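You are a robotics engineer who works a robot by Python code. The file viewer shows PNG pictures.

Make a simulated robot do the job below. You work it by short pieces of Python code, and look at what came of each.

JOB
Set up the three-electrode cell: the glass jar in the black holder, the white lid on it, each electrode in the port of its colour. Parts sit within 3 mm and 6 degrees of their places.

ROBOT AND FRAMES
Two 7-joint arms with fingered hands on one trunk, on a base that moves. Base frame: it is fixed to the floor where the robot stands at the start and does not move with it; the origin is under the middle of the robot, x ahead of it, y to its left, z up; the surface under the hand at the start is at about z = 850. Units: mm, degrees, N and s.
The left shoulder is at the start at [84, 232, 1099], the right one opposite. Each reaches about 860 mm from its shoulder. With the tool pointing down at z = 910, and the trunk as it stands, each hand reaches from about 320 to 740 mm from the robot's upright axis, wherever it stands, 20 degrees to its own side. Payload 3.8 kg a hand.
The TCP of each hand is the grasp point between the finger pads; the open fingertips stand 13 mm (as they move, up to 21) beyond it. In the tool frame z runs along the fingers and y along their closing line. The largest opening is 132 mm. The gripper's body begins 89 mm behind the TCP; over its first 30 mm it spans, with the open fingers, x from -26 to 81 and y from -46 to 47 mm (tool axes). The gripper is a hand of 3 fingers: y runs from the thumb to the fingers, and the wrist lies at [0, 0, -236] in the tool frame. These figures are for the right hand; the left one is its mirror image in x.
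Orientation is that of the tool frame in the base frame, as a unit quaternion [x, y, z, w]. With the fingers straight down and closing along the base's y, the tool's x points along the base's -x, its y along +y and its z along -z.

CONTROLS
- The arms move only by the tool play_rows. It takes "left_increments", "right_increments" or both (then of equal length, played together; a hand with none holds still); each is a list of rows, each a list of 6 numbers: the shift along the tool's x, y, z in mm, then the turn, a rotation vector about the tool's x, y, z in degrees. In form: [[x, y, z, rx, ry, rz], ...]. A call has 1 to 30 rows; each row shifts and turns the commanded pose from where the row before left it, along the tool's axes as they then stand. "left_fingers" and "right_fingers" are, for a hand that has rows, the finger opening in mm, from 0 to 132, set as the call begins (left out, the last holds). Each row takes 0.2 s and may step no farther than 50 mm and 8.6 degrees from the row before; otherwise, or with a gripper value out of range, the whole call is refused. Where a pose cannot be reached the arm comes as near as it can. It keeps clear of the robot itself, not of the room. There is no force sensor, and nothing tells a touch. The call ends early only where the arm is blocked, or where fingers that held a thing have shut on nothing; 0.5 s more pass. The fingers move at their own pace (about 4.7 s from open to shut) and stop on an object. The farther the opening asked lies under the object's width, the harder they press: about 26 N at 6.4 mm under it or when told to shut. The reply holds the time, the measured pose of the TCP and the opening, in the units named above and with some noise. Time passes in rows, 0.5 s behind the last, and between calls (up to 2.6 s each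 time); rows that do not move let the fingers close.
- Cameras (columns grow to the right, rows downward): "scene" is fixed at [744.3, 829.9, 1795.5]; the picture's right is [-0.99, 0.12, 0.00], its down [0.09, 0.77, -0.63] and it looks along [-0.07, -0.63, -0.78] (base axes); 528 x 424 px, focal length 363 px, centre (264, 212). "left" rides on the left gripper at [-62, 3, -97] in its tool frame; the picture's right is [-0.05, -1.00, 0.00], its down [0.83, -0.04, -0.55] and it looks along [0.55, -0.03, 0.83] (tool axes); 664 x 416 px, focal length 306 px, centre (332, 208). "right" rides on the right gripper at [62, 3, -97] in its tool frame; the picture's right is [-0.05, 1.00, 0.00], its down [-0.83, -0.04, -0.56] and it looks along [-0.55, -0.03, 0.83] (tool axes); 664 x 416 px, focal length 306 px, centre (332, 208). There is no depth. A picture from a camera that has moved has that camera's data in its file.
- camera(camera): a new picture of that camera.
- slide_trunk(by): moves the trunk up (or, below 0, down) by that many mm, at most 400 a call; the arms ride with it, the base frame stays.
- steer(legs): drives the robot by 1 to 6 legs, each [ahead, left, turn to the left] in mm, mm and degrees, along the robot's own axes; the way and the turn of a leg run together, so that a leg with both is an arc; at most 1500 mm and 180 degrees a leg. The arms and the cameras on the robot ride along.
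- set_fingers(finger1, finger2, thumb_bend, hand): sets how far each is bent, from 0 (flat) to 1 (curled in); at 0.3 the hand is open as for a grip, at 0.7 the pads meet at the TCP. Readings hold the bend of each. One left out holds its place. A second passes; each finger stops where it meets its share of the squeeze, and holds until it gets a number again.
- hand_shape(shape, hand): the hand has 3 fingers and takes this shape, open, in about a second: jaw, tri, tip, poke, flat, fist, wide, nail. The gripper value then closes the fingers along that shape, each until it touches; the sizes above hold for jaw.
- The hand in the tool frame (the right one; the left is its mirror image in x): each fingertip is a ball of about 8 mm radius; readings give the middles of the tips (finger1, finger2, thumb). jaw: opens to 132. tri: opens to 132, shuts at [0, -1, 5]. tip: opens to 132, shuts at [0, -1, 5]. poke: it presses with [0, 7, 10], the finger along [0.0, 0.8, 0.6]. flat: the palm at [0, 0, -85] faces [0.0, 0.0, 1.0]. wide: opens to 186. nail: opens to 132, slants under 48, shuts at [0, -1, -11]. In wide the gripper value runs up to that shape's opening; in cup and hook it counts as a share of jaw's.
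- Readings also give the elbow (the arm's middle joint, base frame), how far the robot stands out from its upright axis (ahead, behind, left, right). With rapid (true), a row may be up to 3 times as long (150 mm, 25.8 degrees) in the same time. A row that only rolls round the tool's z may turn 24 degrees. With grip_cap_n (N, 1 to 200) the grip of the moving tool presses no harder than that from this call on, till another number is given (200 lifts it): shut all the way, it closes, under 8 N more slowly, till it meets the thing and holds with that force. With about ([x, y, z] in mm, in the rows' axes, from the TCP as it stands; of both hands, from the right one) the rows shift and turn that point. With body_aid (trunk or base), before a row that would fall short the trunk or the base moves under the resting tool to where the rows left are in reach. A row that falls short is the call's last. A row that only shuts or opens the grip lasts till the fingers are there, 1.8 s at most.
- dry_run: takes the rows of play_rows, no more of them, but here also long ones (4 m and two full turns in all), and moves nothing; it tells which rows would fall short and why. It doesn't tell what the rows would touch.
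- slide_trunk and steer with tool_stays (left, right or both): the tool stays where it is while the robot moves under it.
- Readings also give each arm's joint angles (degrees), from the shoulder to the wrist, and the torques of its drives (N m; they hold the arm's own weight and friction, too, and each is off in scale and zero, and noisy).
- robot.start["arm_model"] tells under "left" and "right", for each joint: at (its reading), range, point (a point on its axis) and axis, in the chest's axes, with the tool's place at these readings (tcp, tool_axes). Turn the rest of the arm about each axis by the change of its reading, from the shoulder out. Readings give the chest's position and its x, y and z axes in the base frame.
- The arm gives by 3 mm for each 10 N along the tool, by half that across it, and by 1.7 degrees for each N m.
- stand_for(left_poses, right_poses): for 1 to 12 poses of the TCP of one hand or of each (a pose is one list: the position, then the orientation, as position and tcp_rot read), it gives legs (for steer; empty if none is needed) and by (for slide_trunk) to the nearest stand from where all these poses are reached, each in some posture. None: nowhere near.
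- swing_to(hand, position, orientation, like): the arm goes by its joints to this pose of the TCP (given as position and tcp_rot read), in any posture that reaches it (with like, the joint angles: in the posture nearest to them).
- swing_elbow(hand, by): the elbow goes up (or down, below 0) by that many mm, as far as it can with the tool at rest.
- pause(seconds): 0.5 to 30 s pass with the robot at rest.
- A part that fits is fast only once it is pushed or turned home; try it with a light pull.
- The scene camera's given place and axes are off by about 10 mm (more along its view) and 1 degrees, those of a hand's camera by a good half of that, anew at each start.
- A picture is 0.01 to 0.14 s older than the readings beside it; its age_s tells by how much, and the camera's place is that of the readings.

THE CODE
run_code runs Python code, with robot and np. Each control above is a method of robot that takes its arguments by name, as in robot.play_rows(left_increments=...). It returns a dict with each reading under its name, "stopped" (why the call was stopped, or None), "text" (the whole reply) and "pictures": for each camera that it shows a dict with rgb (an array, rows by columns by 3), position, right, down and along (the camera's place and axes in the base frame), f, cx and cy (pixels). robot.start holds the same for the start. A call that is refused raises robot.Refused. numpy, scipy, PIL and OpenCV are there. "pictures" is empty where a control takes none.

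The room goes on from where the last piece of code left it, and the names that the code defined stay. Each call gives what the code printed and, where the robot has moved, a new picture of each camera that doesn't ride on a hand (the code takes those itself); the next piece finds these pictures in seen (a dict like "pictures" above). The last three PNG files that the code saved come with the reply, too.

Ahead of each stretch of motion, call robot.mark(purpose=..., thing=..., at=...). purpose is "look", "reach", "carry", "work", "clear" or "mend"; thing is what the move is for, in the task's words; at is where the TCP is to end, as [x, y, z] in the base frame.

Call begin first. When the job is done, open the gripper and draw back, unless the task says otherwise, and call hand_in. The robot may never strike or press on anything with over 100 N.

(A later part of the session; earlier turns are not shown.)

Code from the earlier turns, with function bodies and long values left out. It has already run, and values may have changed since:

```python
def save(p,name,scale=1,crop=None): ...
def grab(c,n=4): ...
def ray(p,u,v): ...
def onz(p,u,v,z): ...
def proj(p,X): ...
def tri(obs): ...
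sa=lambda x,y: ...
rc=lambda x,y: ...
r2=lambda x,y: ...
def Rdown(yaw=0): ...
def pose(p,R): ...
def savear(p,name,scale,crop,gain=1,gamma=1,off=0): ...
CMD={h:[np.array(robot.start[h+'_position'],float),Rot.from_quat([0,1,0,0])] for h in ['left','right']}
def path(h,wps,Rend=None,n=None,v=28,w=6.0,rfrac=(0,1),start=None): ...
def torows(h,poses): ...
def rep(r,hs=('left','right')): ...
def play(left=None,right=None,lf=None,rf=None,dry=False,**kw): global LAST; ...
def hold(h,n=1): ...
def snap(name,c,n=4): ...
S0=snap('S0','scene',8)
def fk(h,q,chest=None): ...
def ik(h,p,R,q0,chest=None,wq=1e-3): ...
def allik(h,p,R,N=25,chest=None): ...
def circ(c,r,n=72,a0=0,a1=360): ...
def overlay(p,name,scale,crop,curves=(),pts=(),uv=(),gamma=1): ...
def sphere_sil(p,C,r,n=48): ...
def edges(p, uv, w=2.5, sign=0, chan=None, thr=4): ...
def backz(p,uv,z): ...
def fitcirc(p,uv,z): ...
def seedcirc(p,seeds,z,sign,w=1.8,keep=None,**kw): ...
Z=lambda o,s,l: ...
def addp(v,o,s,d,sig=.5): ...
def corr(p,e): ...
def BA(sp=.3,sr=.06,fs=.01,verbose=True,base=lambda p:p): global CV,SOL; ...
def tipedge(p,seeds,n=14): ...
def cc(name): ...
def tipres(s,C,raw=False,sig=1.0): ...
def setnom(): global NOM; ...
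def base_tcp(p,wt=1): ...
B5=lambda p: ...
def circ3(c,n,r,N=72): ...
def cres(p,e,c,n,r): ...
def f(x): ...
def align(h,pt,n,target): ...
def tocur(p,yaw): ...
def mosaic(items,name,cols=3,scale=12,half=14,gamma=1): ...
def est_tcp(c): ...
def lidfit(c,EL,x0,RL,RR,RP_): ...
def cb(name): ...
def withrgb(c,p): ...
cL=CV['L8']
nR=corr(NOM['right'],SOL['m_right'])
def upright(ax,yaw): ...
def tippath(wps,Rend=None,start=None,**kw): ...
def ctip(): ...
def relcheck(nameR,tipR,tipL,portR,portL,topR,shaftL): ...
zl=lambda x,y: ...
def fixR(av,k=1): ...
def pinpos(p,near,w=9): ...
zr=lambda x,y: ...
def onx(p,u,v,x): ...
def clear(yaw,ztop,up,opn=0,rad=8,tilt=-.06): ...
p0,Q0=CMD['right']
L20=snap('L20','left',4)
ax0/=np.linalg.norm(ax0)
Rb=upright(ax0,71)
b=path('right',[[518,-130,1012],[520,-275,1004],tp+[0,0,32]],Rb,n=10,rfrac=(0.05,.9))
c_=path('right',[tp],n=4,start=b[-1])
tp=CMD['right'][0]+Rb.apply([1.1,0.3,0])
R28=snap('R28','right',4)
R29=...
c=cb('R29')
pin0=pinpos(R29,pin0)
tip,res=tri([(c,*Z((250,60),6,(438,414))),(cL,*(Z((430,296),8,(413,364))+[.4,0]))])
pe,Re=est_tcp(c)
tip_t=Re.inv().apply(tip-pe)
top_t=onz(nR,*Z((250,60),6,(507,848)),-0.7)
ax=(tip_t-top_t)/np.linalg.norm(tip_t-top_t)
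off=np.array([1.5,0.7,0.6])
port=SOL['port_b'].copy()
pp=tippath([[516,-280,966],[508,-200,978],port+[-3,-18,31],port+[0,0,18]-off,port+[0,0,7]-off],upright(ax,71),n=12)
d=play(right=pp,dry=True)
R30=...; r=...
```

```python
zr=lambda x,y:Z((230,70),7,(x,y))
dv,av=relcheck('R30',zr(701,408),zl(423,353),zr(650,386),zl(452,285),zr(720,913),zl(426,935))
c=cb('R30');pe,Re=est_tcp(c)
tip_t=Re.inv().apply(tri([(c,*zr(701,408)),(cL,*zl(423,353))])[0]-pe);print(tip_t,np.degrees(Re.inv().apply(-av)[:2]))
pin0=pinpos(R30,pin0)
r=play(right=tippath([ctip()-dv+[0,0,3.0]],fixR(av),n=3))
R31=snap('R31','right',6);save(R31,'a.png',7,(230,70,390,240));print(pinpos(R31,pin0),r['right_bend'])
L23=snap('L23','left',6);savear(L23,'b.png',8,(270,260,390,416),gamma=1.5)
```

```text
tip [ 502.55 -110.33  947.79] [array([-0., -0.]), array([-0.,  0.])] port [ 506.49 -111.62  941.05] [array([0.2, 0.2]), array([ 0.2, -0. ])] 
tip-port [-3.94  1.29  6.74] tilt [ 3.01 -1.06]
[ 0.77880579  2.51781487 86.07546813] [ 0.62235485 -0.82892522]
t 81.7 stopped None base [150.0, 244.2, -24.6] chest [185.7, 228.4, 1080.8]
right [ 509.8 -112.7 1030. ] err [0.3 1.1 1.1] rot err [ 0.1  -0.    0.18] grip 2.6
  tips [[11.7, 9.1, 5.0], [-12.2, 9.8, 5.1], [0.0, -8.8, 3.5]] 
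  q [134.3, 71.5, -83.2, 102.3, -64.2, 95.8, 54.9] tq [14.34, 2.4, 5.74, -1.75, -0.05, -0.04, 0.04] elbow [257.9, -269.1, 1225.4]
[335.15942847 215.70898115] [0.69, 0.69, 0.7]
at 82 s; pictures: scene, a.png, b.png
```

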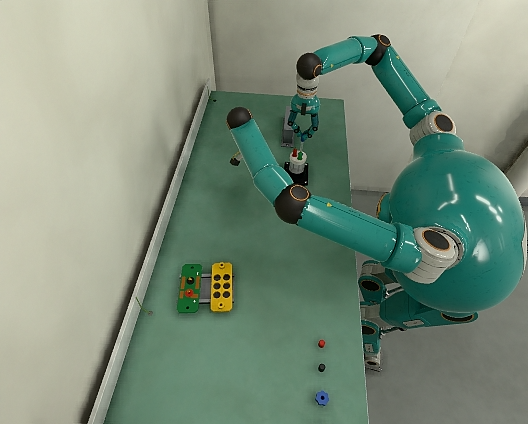

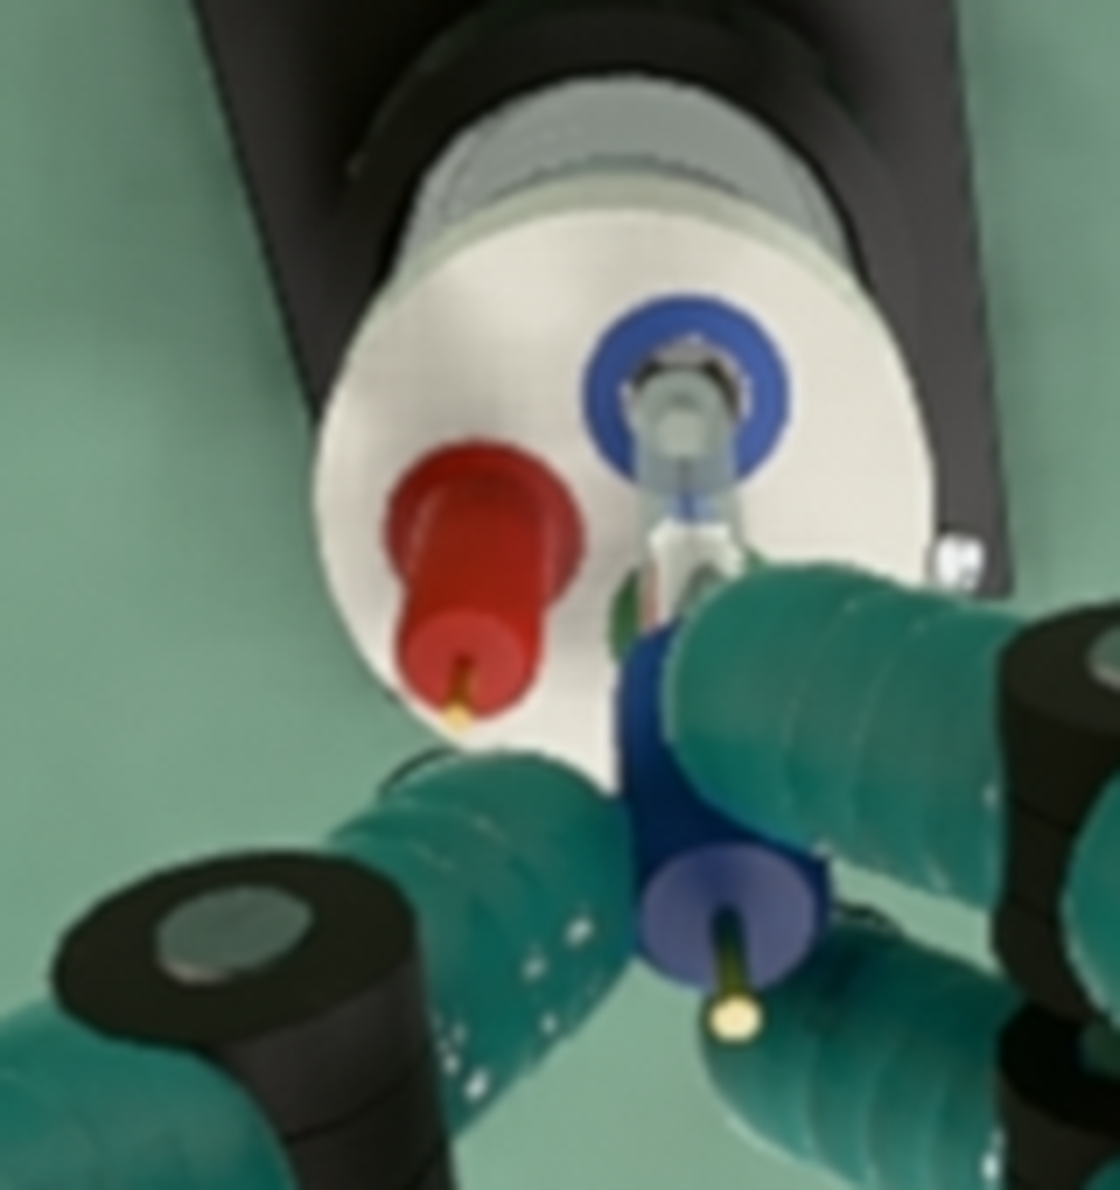

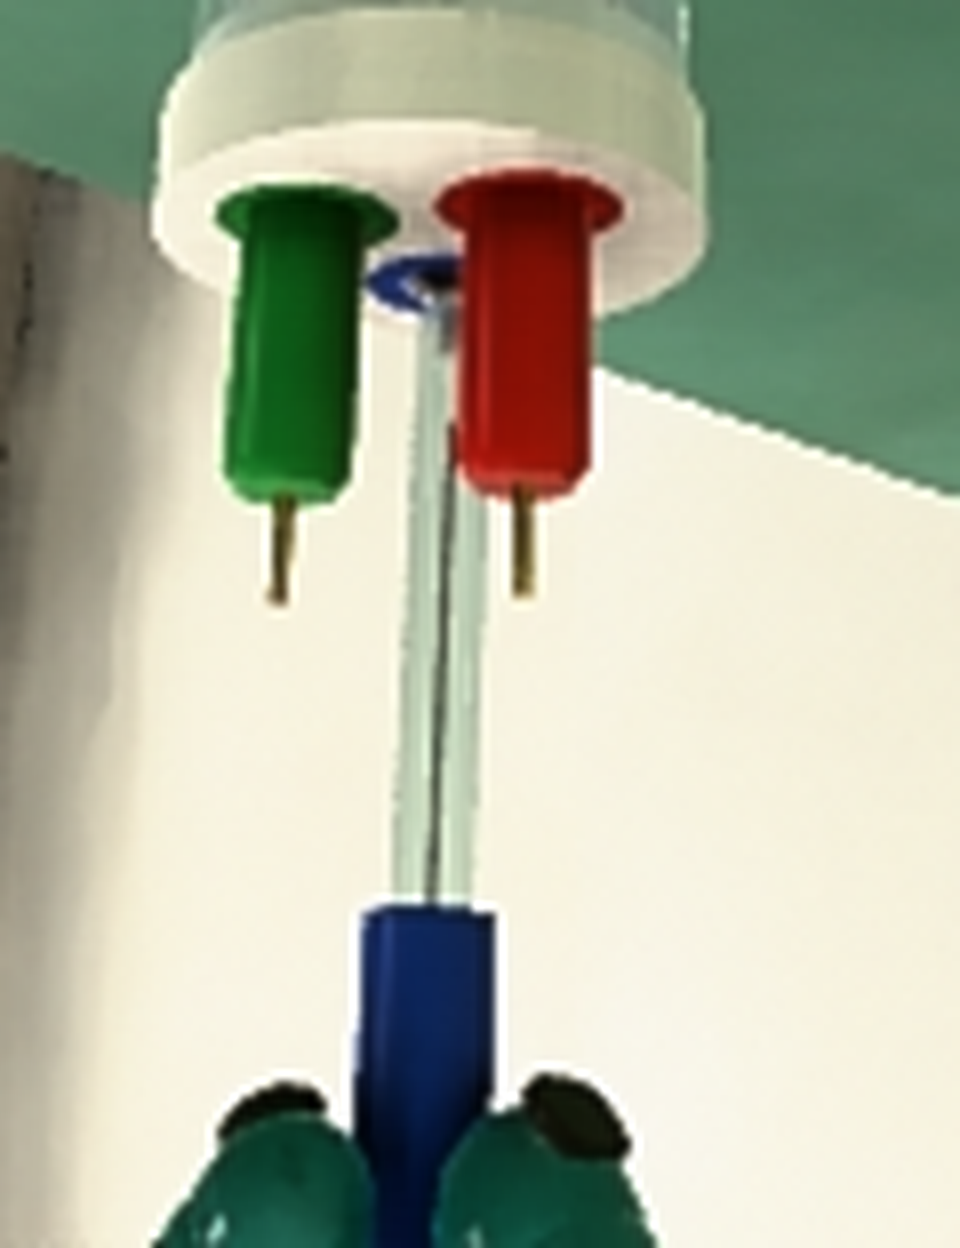

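```python
dv,av=relcheck('R31',zr(682,411),zl(455,314),zr(686,396),zl(452,285),zr(728,913),zl(432,900))
pin0=pinpos(R31,pin0);R32=snap('R32','right',2);pin1=pinpos(R32,pin0);print(pin0,pin1)
if np.linalg.norm(pin1-pin0)<0.6 and np.linalg.norm(dv[:2])<1.2:
    t0=ctip()-dv
    r=play(right=tippath([t0+[0,0,0.5],t0+[0,0,-7]],fixR(av,.6),n=3))
    R33=snap('R33','right',6);save(R33,'a.png',7,(230,70,390,240));print(pinpos(R33,pin0),r['right_bend'])
    L24=snap('L24','left',6);savear(L24,'b.png',6,(270,260,390,416),gamma=1.5)
```

```text
tip [ 507.44 -111.66  944.55] [array([0.4, 0.3]), array([ 0.3, -0.1])] port [ 506.92 -111.6   941.15] [array([0.5, 0.4]), array([ 0.4, -0.1])] 
tip-port [ 0.52 -0.05  3.41] tilt [-1.34 -0.26]
[335.15942847 215.70898115] [335.1410906  215.68844251]
t 82.5 stopped None base [150.0, 244.2, -24.6] chest [185.8, 228.4, 1080.8]
right [ 509.4 -113.7 1018.6] err [-0.8 -0.2  0.1] rot err [-0.15 -0.25  0.19] grip 2.9
  tips [[11.7, 9.1, 5.0], [-12.2, 9.8, 5.1], [0.0, -8.8, 3.5]] 
  q [133.4, 71.0, -83.7, 102.8, -65.0, 95.1, 55.2] tq [13.88, 2.46, 5.61, -1.7, 0.0, 0.04, 0.04] elbow [261.9, -270.3, 1219.9]
[334.8341489  215.70674589] [0.69, 0.69, 0.7]
at 83 s; pictures: scene, a.png, b.png
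```

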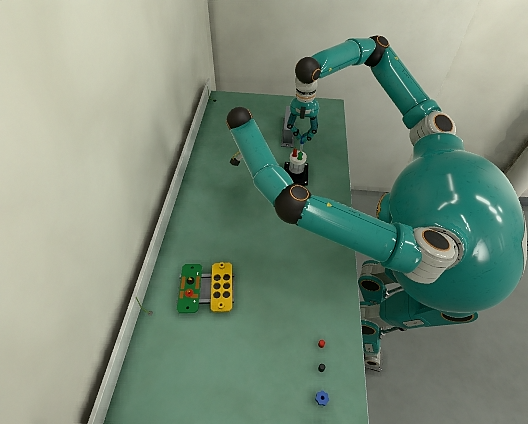

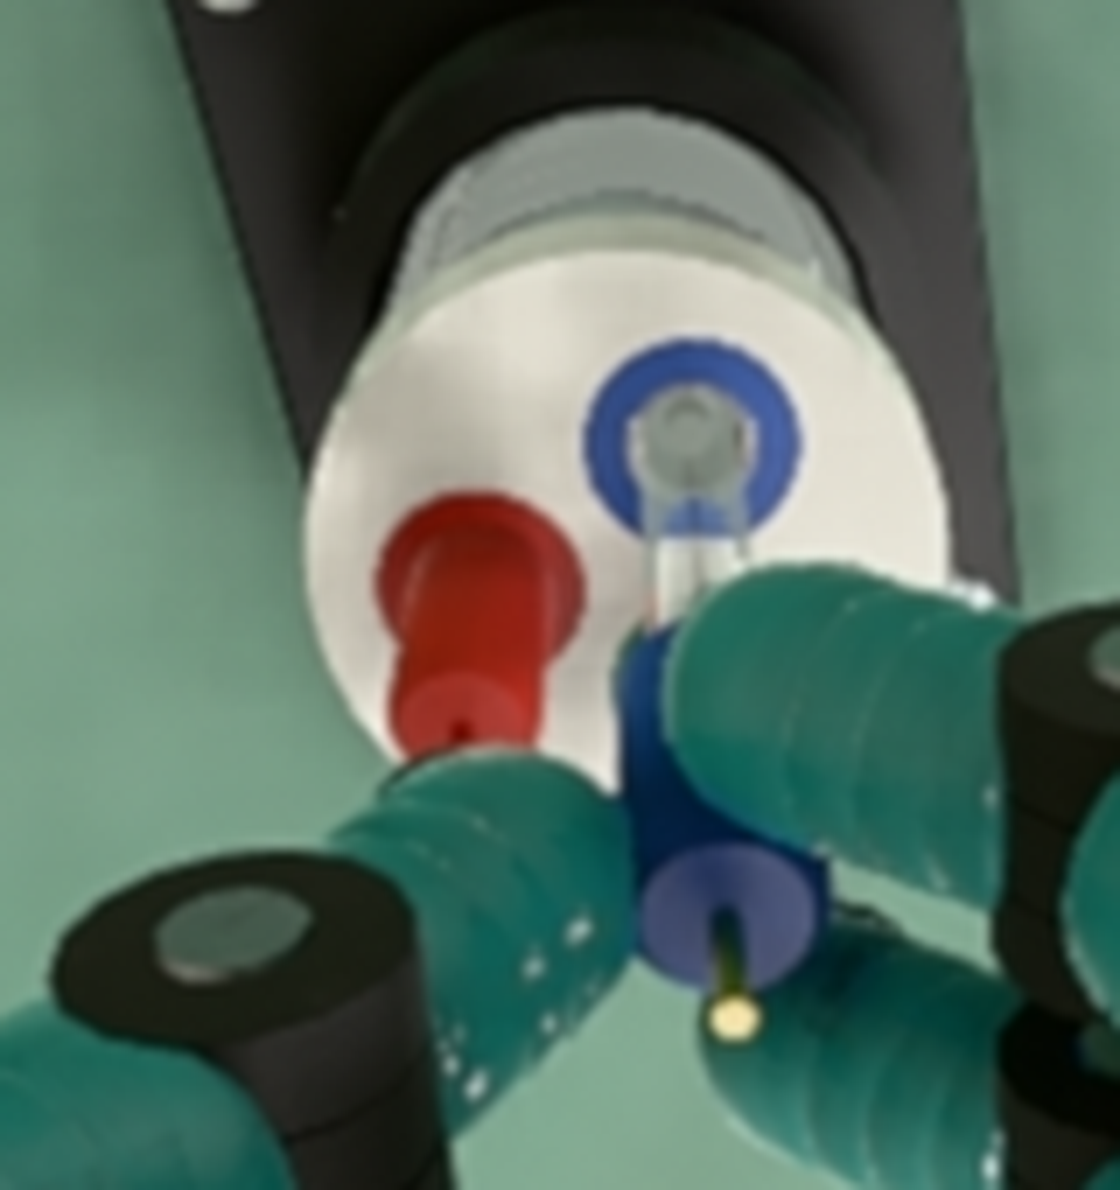

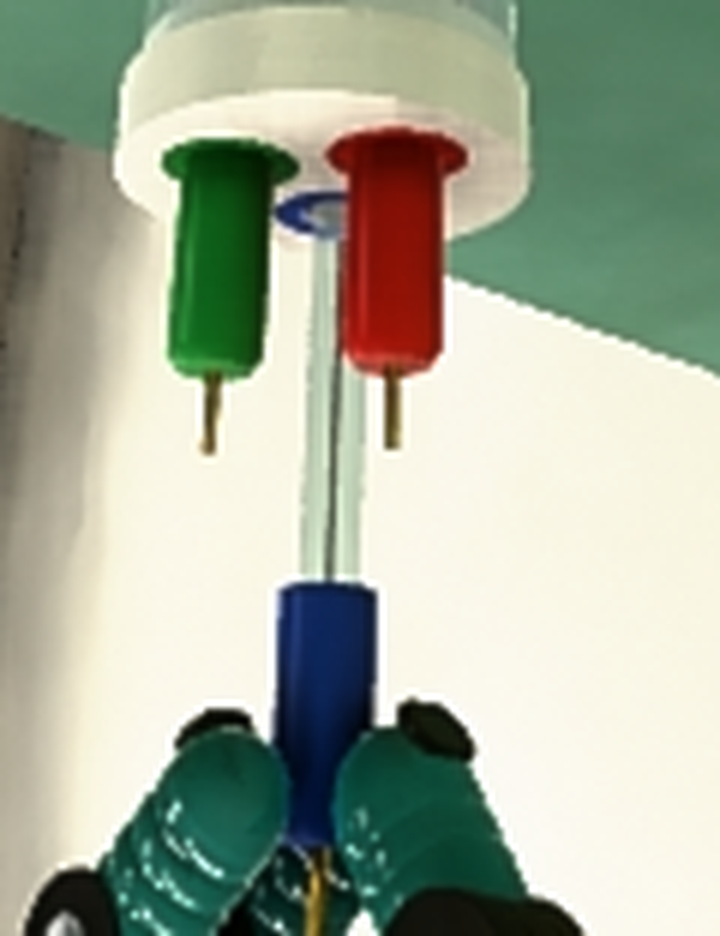

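```python
r=play(right=tippath([ctip()+[-0.2,-0.4,-40]],n=7))
R34=snap('R34','right',6);save(R34,'a.png',6,(220,110,410,300));print(pinpos(R34,pin0),r['right_bend'])
L25=snap('L25','left',6);savear(L25,'b.png',8,(270,260,390,380),gamma=1.2)
S3=snap('S3','scene',6);save(S3,'c.png',14,(272,122,324,180))
```

```text
t 84.3 stopped None base [150.0, 244.2, -24.6] chest [185.8, 228.5, 1080.8]
right [ 510.4 -113.6  978.3] err [ 0.4  0.3 -0.2] rot err [-0.15 -0.25  0.19] grip 2.9
  tips [[11.7, 9.1, 5.0], [-12.2, 9.8, 5.1], [0.0, -8.8, 3.5]] 
  q [129.3, 71.3, -84.7, 106.1, -68.3, 90.8, 56.3] tq [13.71, 3.09, 5.74, -1.54, -0.09, 0.0, -0.05] elbow [263.3, -275.7, 1203.2]
[334.88145467 215.34870686] [0.69, 0.69, 0.7]
at 84 s; pictures: scene, a.png, b.png, c.png
```

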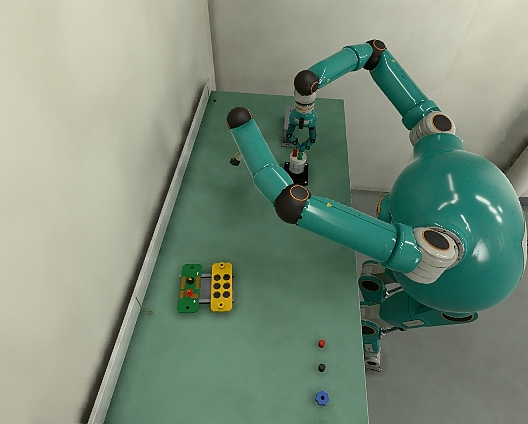

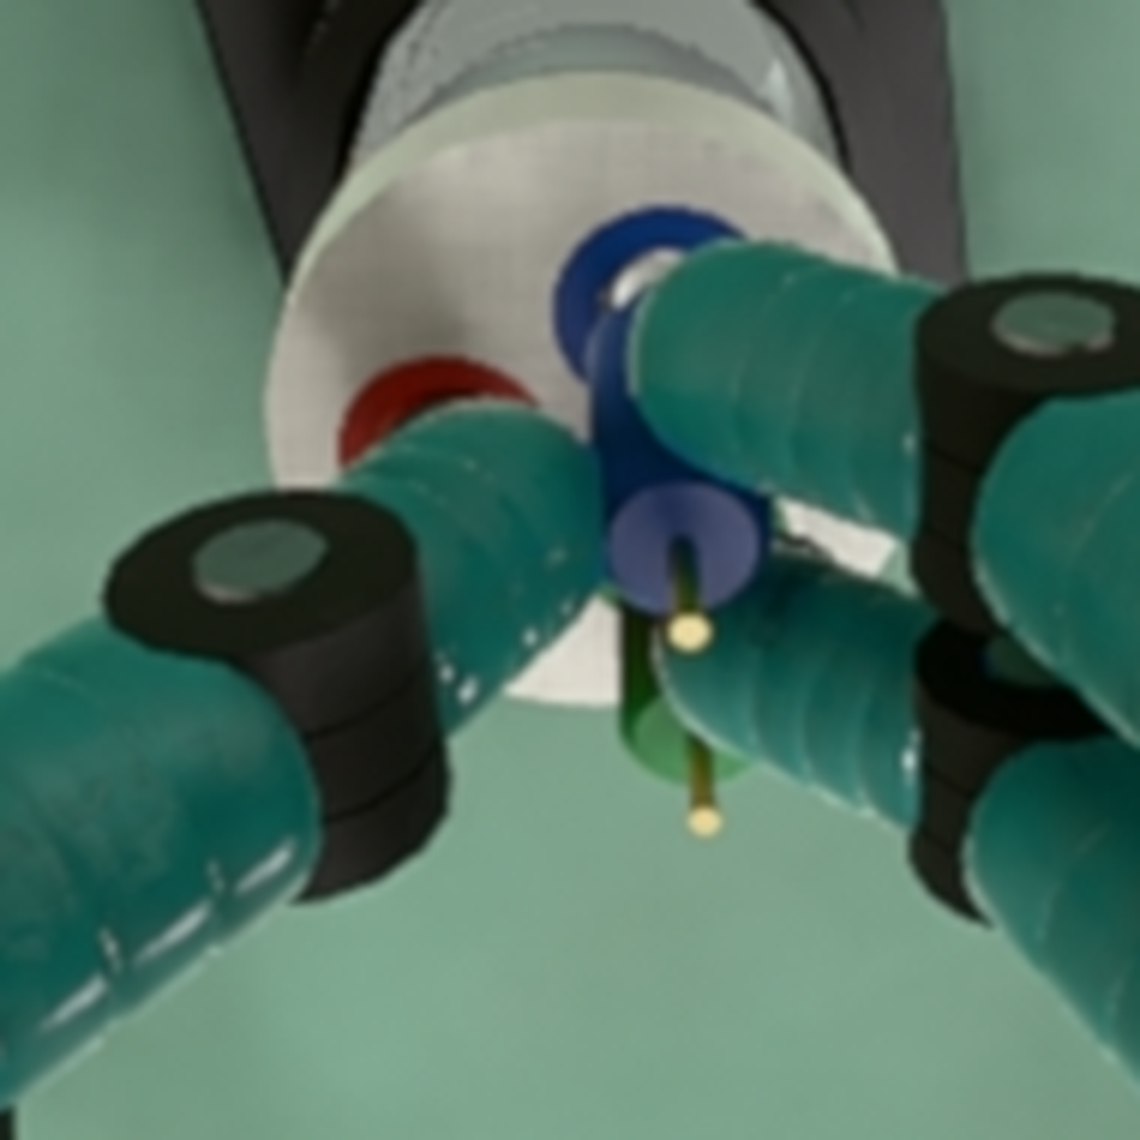

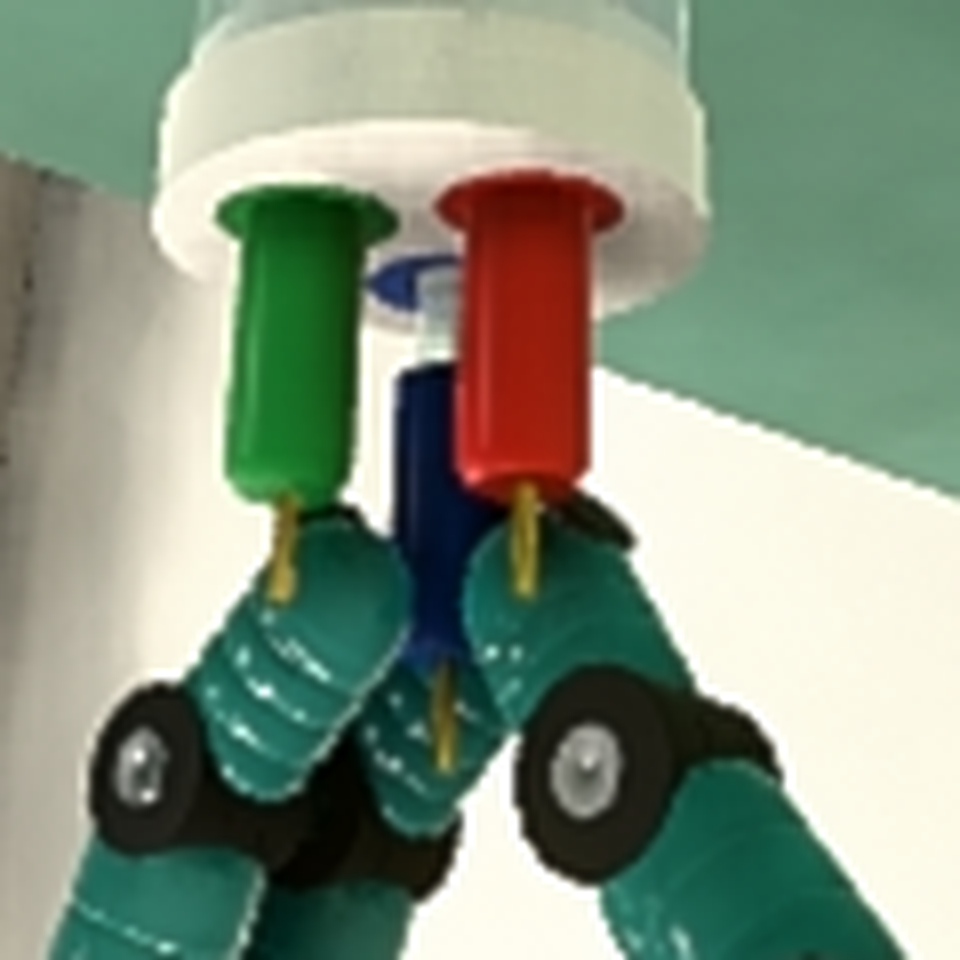

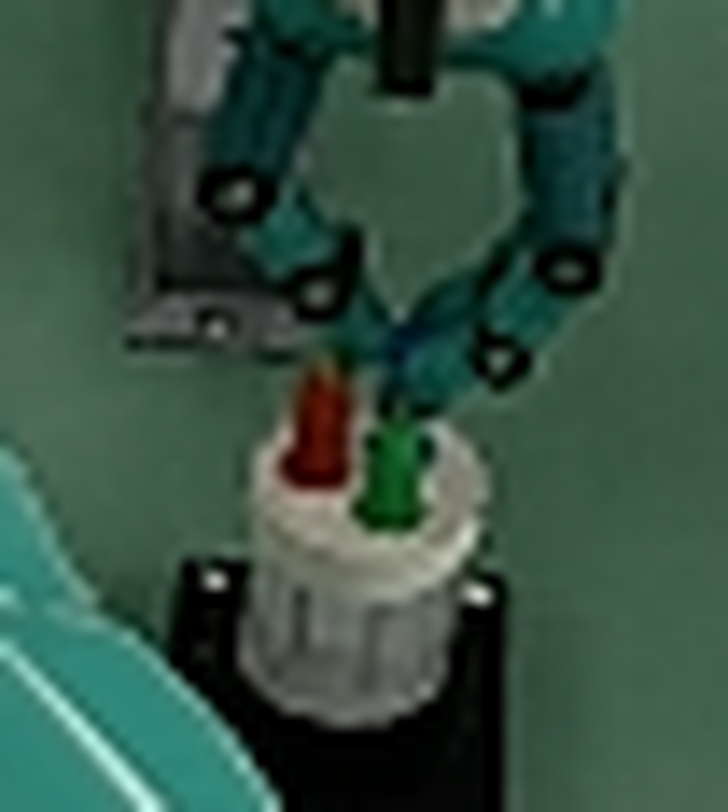

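```python
c=cb('R34');pe,Re=est_tcp(c)
g=tri([(c,*Z((220,110),6,(704,821))),(cL,*zl(280,601))]);print(g,Re.inv().apply(g[0]-pe),Re.inv().apply(SOL['port_r']+[0,0,28]-pe))
b_=tri([(c,*Z((220,110),6,(690,632))),(cL,*zl(443,768))]);print(b_)
xt=CMD['right'][1].apply([1,0,0]);xt[2]=0
r=play(right=tippath([ctip()+xt*1.0+[0,0,-2],ctip()+xt*1.1+[0,0,-9.5]],n=4))
R35=snap('R35','right',6);save(R35,'a.png',5,(220,110,410,320));print(pinpos(R35,pin0),r['right_bend'])
L26=snap('L26','left',6);savear(L26,'b.png',8,(270,260,390,380),gamma=1.2)
```

```text
(array([513.61400804, -89.09712137, 979.02889946]), [array([-0.3, -0.2]), array([-0.2,  0.1])]) [-23.8162112    4.49389057  -0.46253091] [-12.40076054 -17.12865438   8.54248203]
(array([ 506.02008581, -112.30542216,  989.56356672]), [array([-0.2, -0.2]), array([-0.1,  0.1])])
t 85.5 stopped None base [150.0, 244.2, -24.6] chest [186.3, 228.8, 1080.3]
right [ 509.8 -114.7  970.7] err [0.2 0.3 1.7] rot err [-0.15 -0.25  0.19] grip 2.9
  tips [[11.7, 9.1, 5.0], [-12.2, 9.8, 5.1], [0.0, -8.8, 3.5]] 
  q [129.6, 71.5, -86.6, 106.6, -68.6, 89.1, 56.1] tq [13.83, 2.42, 5.75, -1.42, -0.09, 0.03, 0.05] elbow [265.2, -275.3, 1204.9]
[334.99859006 215.20285513] [0.69, 0.69, 0.7]
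at 85 s; pictures: scene, a.png, b.png
```

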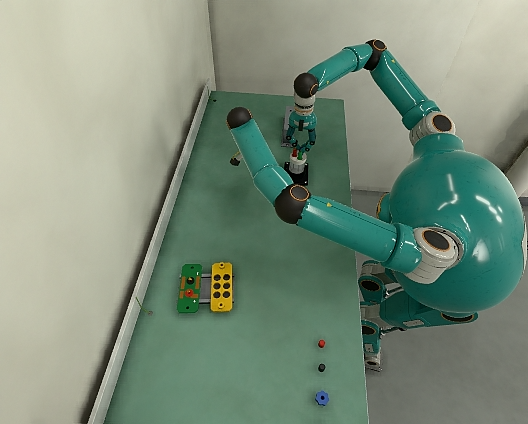

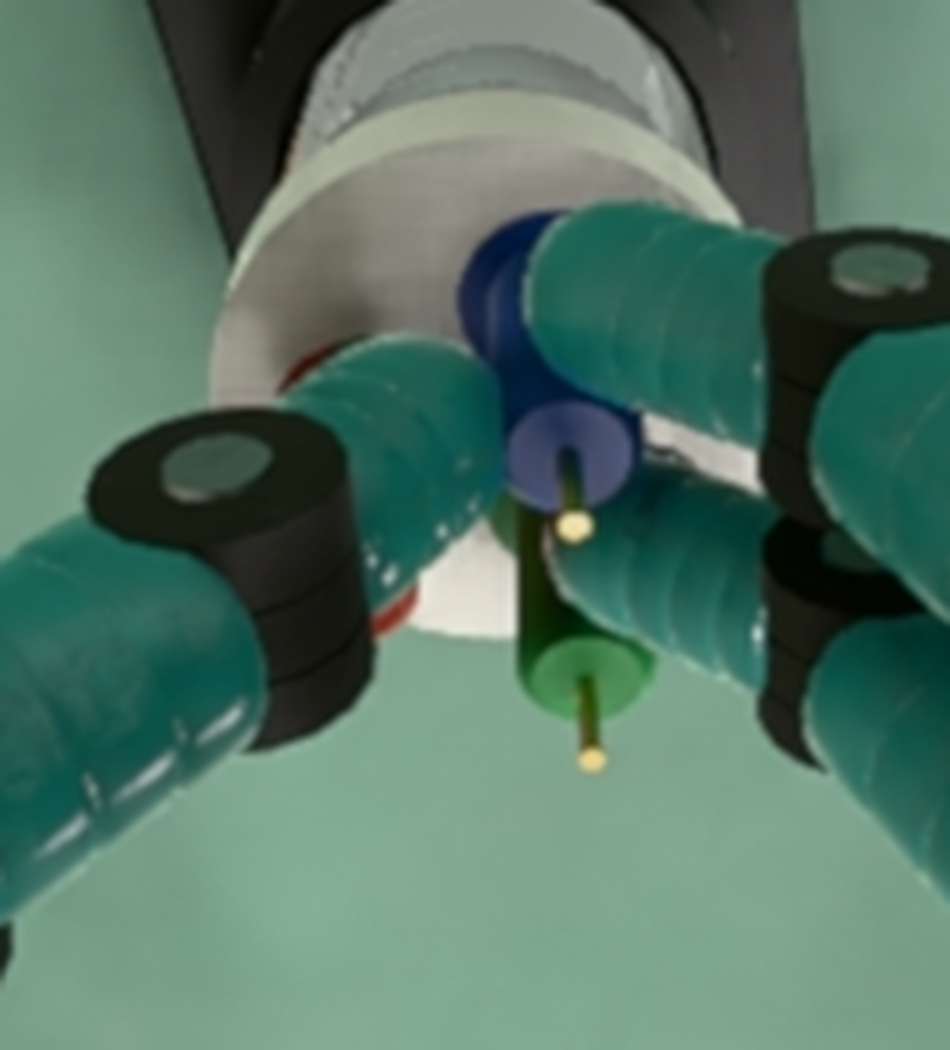

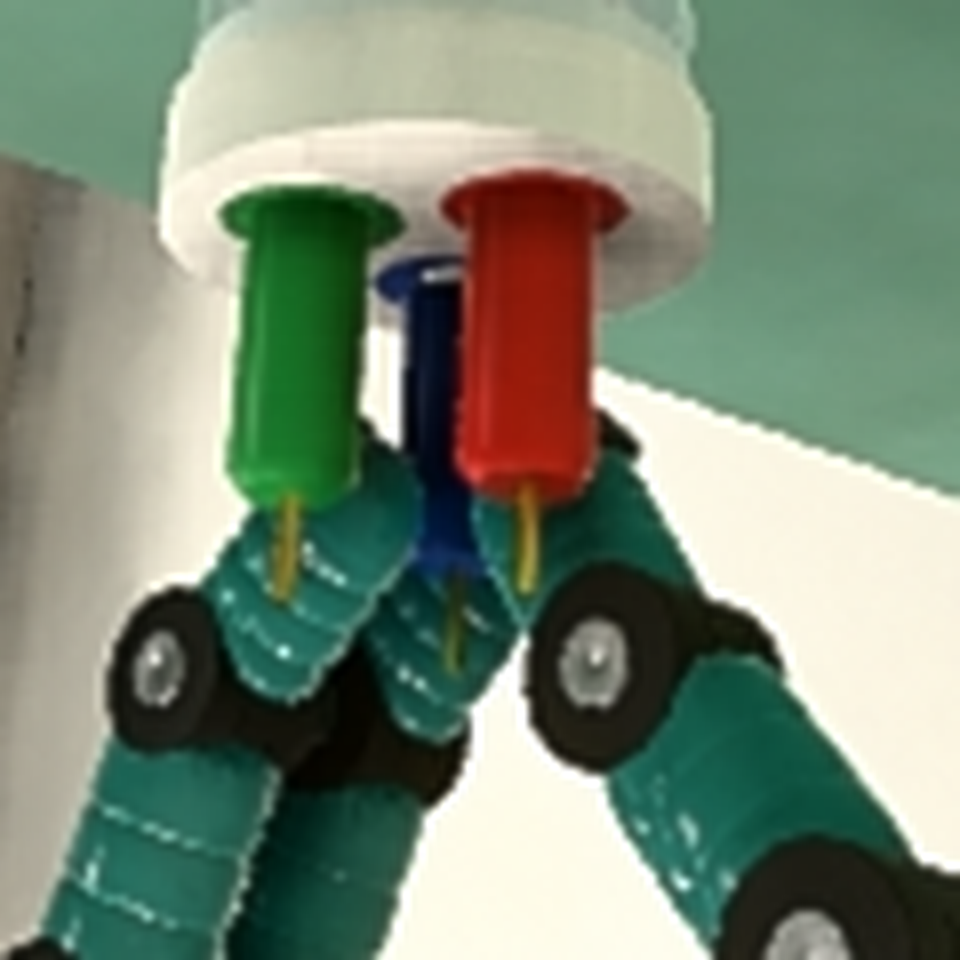

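```python
r=play(right=tippath([ctip()+[0,0,-1.6]],n=1))
L27=snap('L27','left',4);savear(L27,'a.png',6,(270,260,390,380),gamma=1.2)
p0,Q0=CMD['right']
robot.mark(purpose='clear',thing='blue electrode',at=[478,-205,1035])
r=play(right=[(p0,Q0)]*2,rf=14)
R36=snap('R36','right',4);save(R36,'b.png',5,(220,110,410,320))
L28=snap('L28','left',4);savear(L28,'c.png',6,(270,260,390,380),gamma=1.2)
```

```text
t 85.9 stopped None base [150.0, 244.2, -24.6] chest [186.3, 228.8, 1080.3]
right [ 510.7 -114.5  969.2] err [1.1 0.5 1.8] rot err [-0.15 -0.25  0.19] grip 2.9
  tips [[11.7, 9.1, 5.0], [-12.2, 9.8, 5.1], [0.0, -8.8, 3.5]] 
  q [129.4, 71.5, -86.6, 106.7, -68.8, 88.9, 56.2] tq [13.4, 1.92, 5.31, -1.56, -0.02, 0.14, 0.03] elbow [262.6, -273.6, 1203.1]
t 87.5 stopped None base [150.0, 244.2, -24.6] chest [186.3, 228.8, 1080.3]
right [ 510.6 -114.6  968.7] err [1.  0.4 1.3] rot err [-0.15 -0.25  0.19] grip 13.9
  tips [[12.3, 15.8, 4.7], [-12.9, 14.7, 5.0], [-0.3, -16.6, 3.7]] 
  q [129.4, 71.5, -86.6, 106.8, -68.8, 88.9, 56.2] tq [14.49, 2.5, 5.83, -1.71, 0.02, 0.09, -0.02] elbow [262.6, -273.6, 1203.1]
at 88 s; pictures: scene, a.png, b.png, c.png
```

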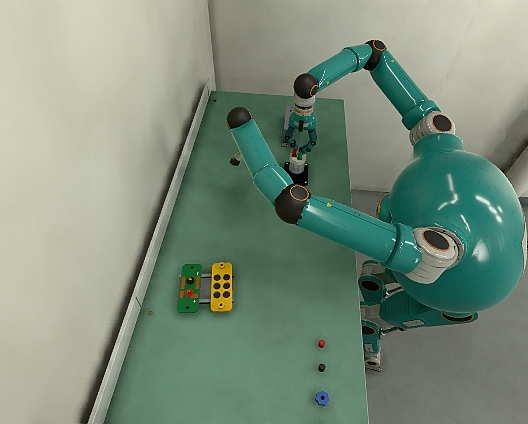

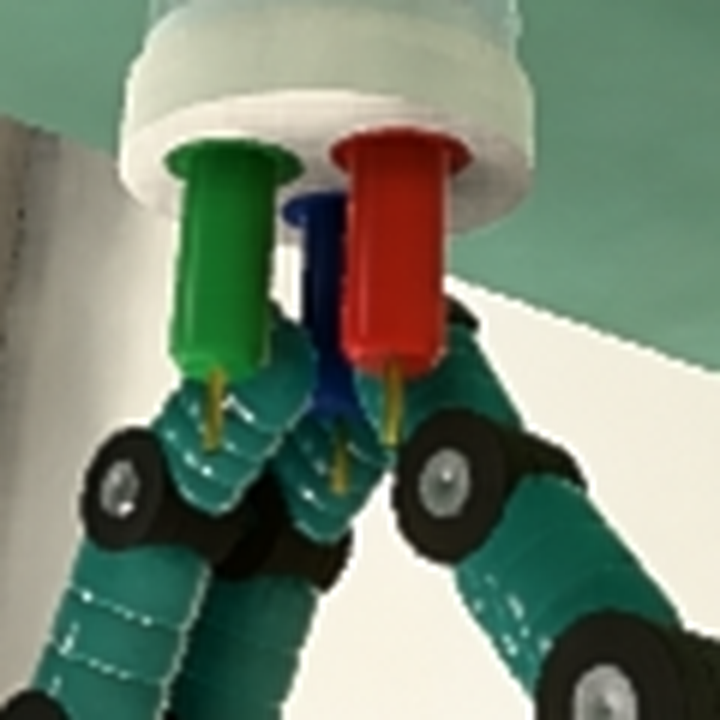

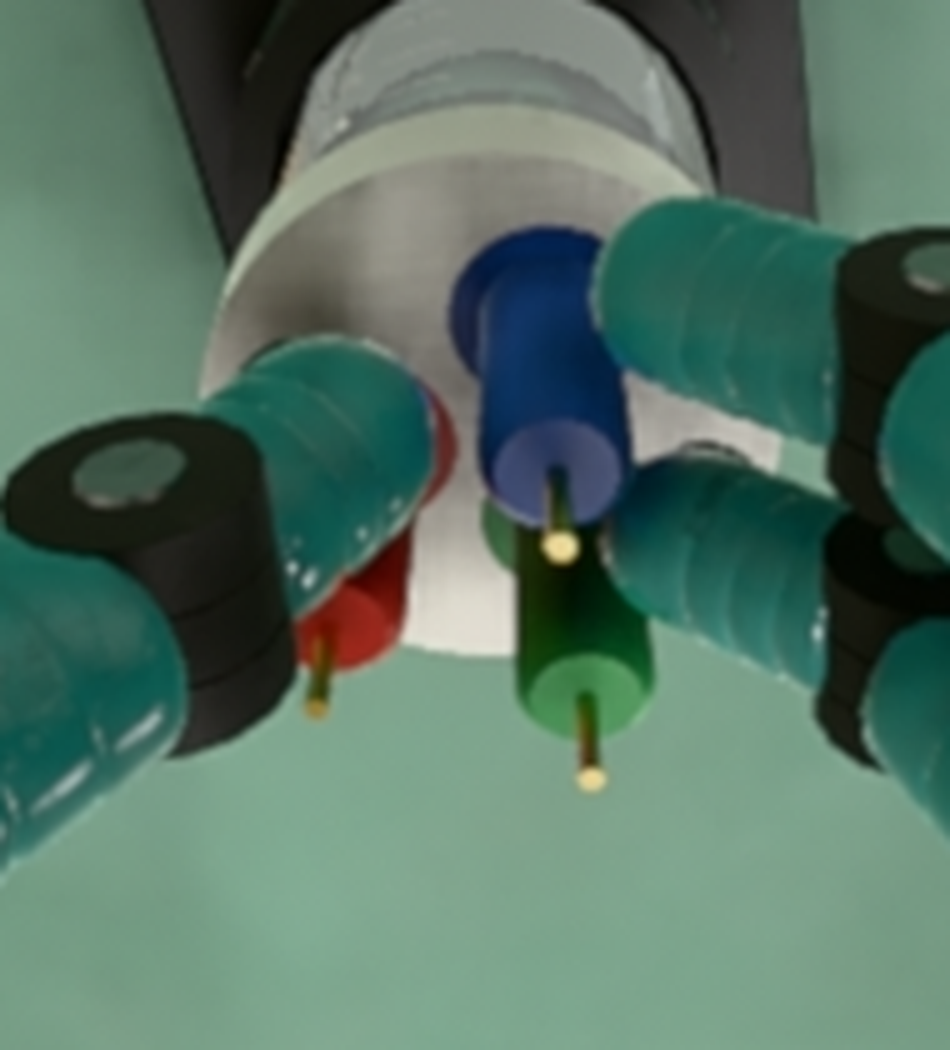

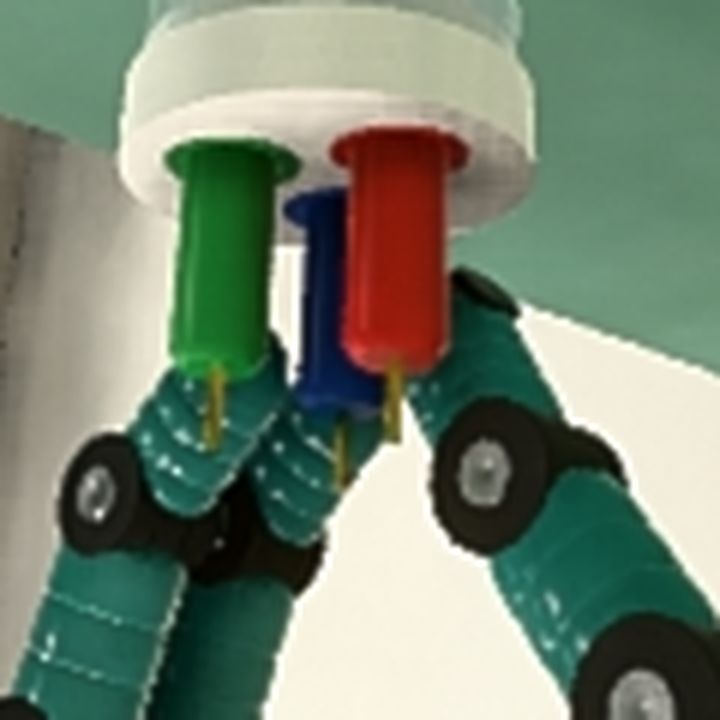

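```python
robot.mark(purpose='clear',thing='blue electrode',at=[478,-215,1045])
r=play(right=path('right',[p0+[0,0,36]],n=5))
r=play(right=path('right',[[503,-135,1025],[478,-215,1045]],n=7),rf=66)
R37=snap('R37','right',8);save(R37,'a.png',6,(250,130,410,330))
L29=snap('L29','left',8);savear(L29,'b.png',7,(260,190,400,350),gamma=1.0)
```

```text
t 88.8 stopped None base [150.0, 244.2, -24.6] chest [186.3, 228.8, 1080.3]
right [ 510.3 -115.1 1003.9] err [ 0.7 -0.1  0.5] rot err [-0.15 -0.25  0.19] grip 14.0
  tips [[12.3, 15.8, 4.7], [-12.9, 14.7, 5.0], [-0.3, -16.6, 3.7]] 
  q [132.3, 71.4, -84.5, 104.2, -66.0, 93.3, 55.4] tq [14.1, 1.81, 5.75, -2.0, 0.04, 0.14, 0.03] elbow [263.2, -272.4, 1215.6]
t 90.7 stopped None base [150.0, 244.3, -24.6] chest [186.3, 228.8, 1080.3]
right [ 479.7 -214.8 1045. ] err [1.7 0.2 0. ] rot err [-0.15 -0.25  0.19] grip 65.2
  tips [[11.9, 40.5, 4.8], [-11.3, 41.4, 5.3], [-0.1, -42.0, 4.9]] 
  q [133.8, 82.4, -84.7, 97.1, -66.1, 101.4, 39.2] tq [12.39, 1.21, 5.72, -1.48, -0.07, 0.02, 0.05] elbow [201.3, -293.8, 1215.7]
at 91 s; pictures: scene, a.png, b.png
```

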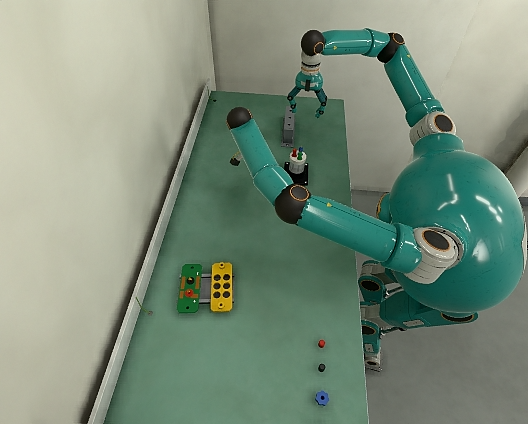

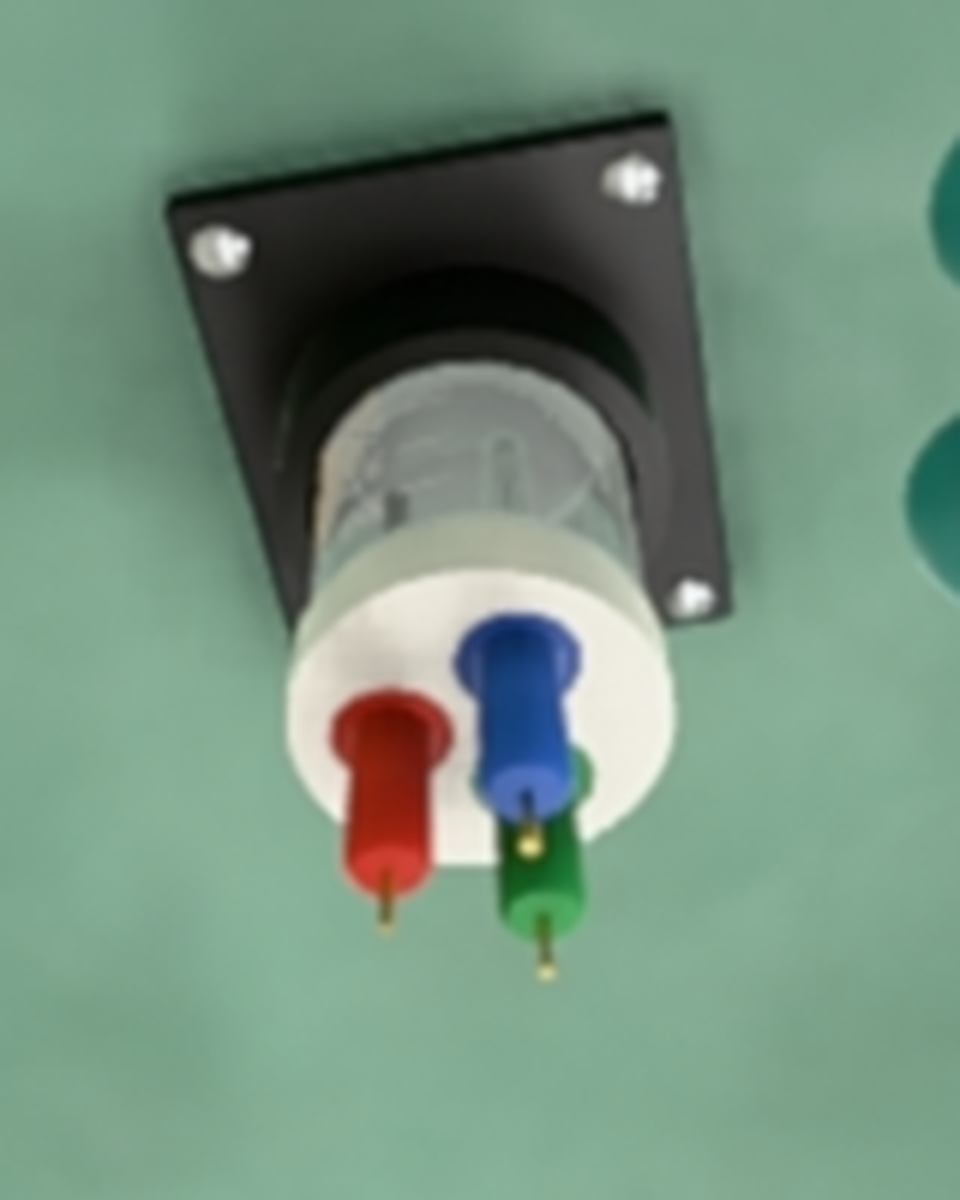

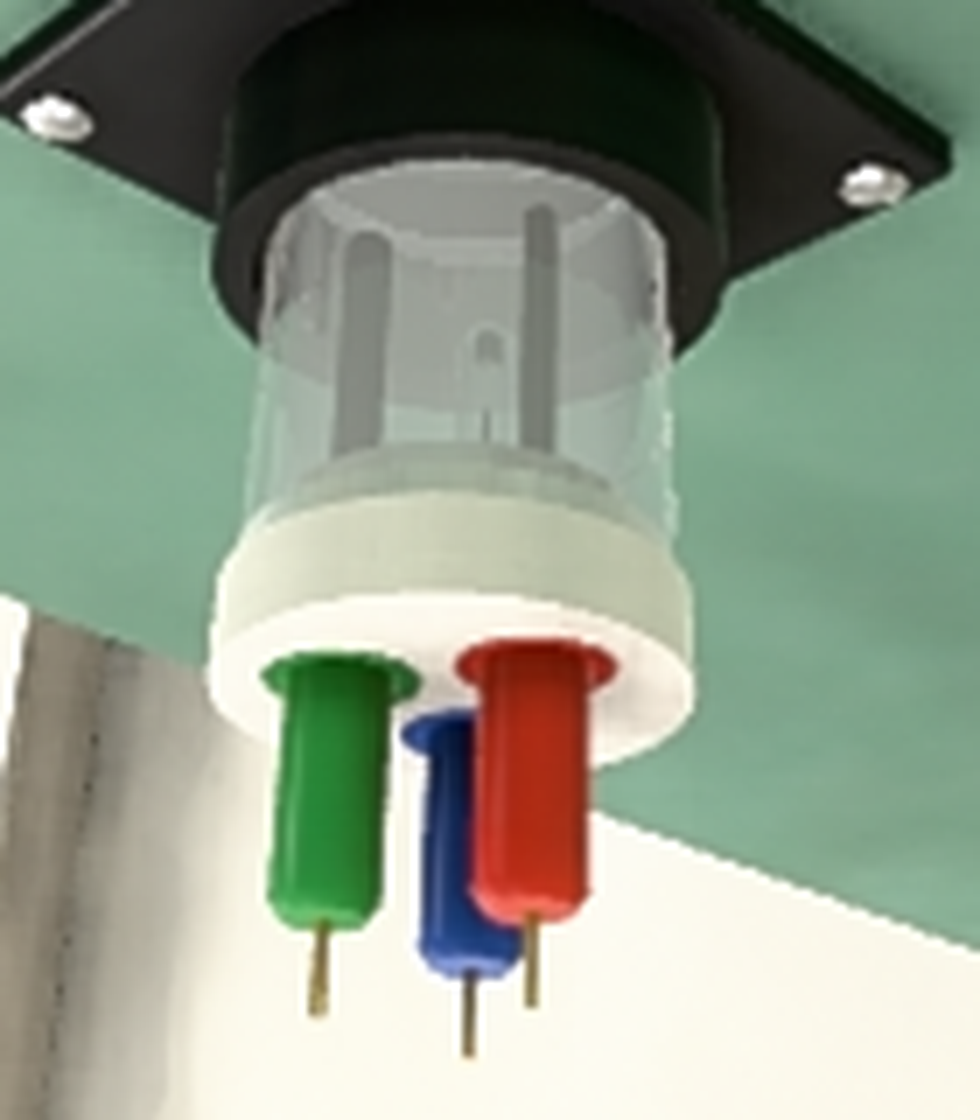

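```python
c=cb('R37');zr=lambda x,y:Z((250,130),6,(x,y));z2=lambda x,y:Z((260,190),7,(x,y))
T=lambda a,b:tri([(c,*zr(*a)),(cL,*z2(*b))])[0]
h1=T((220,251),(874,185));h4=T((690,598),(57,117));hc=(h1+h4)/2;print('holder',hc.round(1))
ports={'r':T((392,736),(536,667)),'g':T((534,776),(342,679)),'b':T((517,662),(475,735))}
pins={'r':T((387,926),(531,1006)),'g':T((546,971),(317,1014)),'b':T((531,845),(469,1055))}
for k in 'rgb':
    d=pins[k]-ports[k];print(k,ports[k].round(1),'pin-port',d.round(1),'tilt',np.degrees(np.arctan(np.linalg.norm(d[:2])/d[2])).round(1))
print('lid centre - holder',(np.mean(list(ports.values()),0)-hc).round(1),'| in the rack pin-top was',(SOL['pin_r'][2]-SOL['rt1'][2]).round(1))
S4=snap('S4','scene',6)
im=np.hstack([S0['rgb'][240:424,130:360],S4['rgb'][240:424,130:360]]);save({'rgb':im},'a.png',2.5)
```

```text
holder [ 517.6 -103.   860.1]
r [ 531.  -106.2  941.1] pin-port [ 0.1  0.2 37.7] tilt 0.3
g [514.3 -89.7 940.8] pin-port [ 0.5  0.5 38. ] tilt 1.1
b [ 508.4 -111.9  940.9] pin-port [-0.2 -0.4 37.6] tilt 0.7
lid centre - holder [ 0.3  0.4 80.9] | in the rack pin-top was 38.5
at 91 s; pictures: a.png
```

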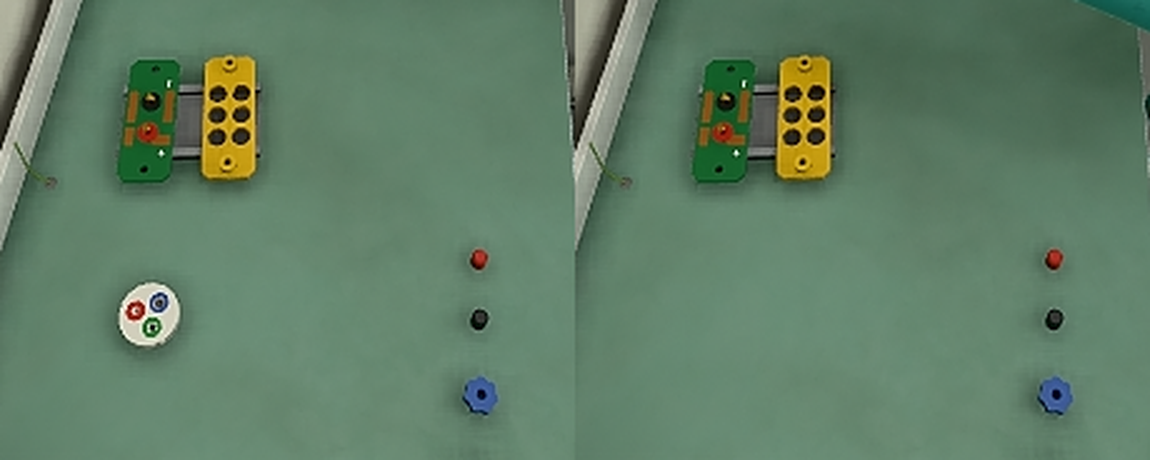

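Request:
hand_in()

```text
Handed in.
```

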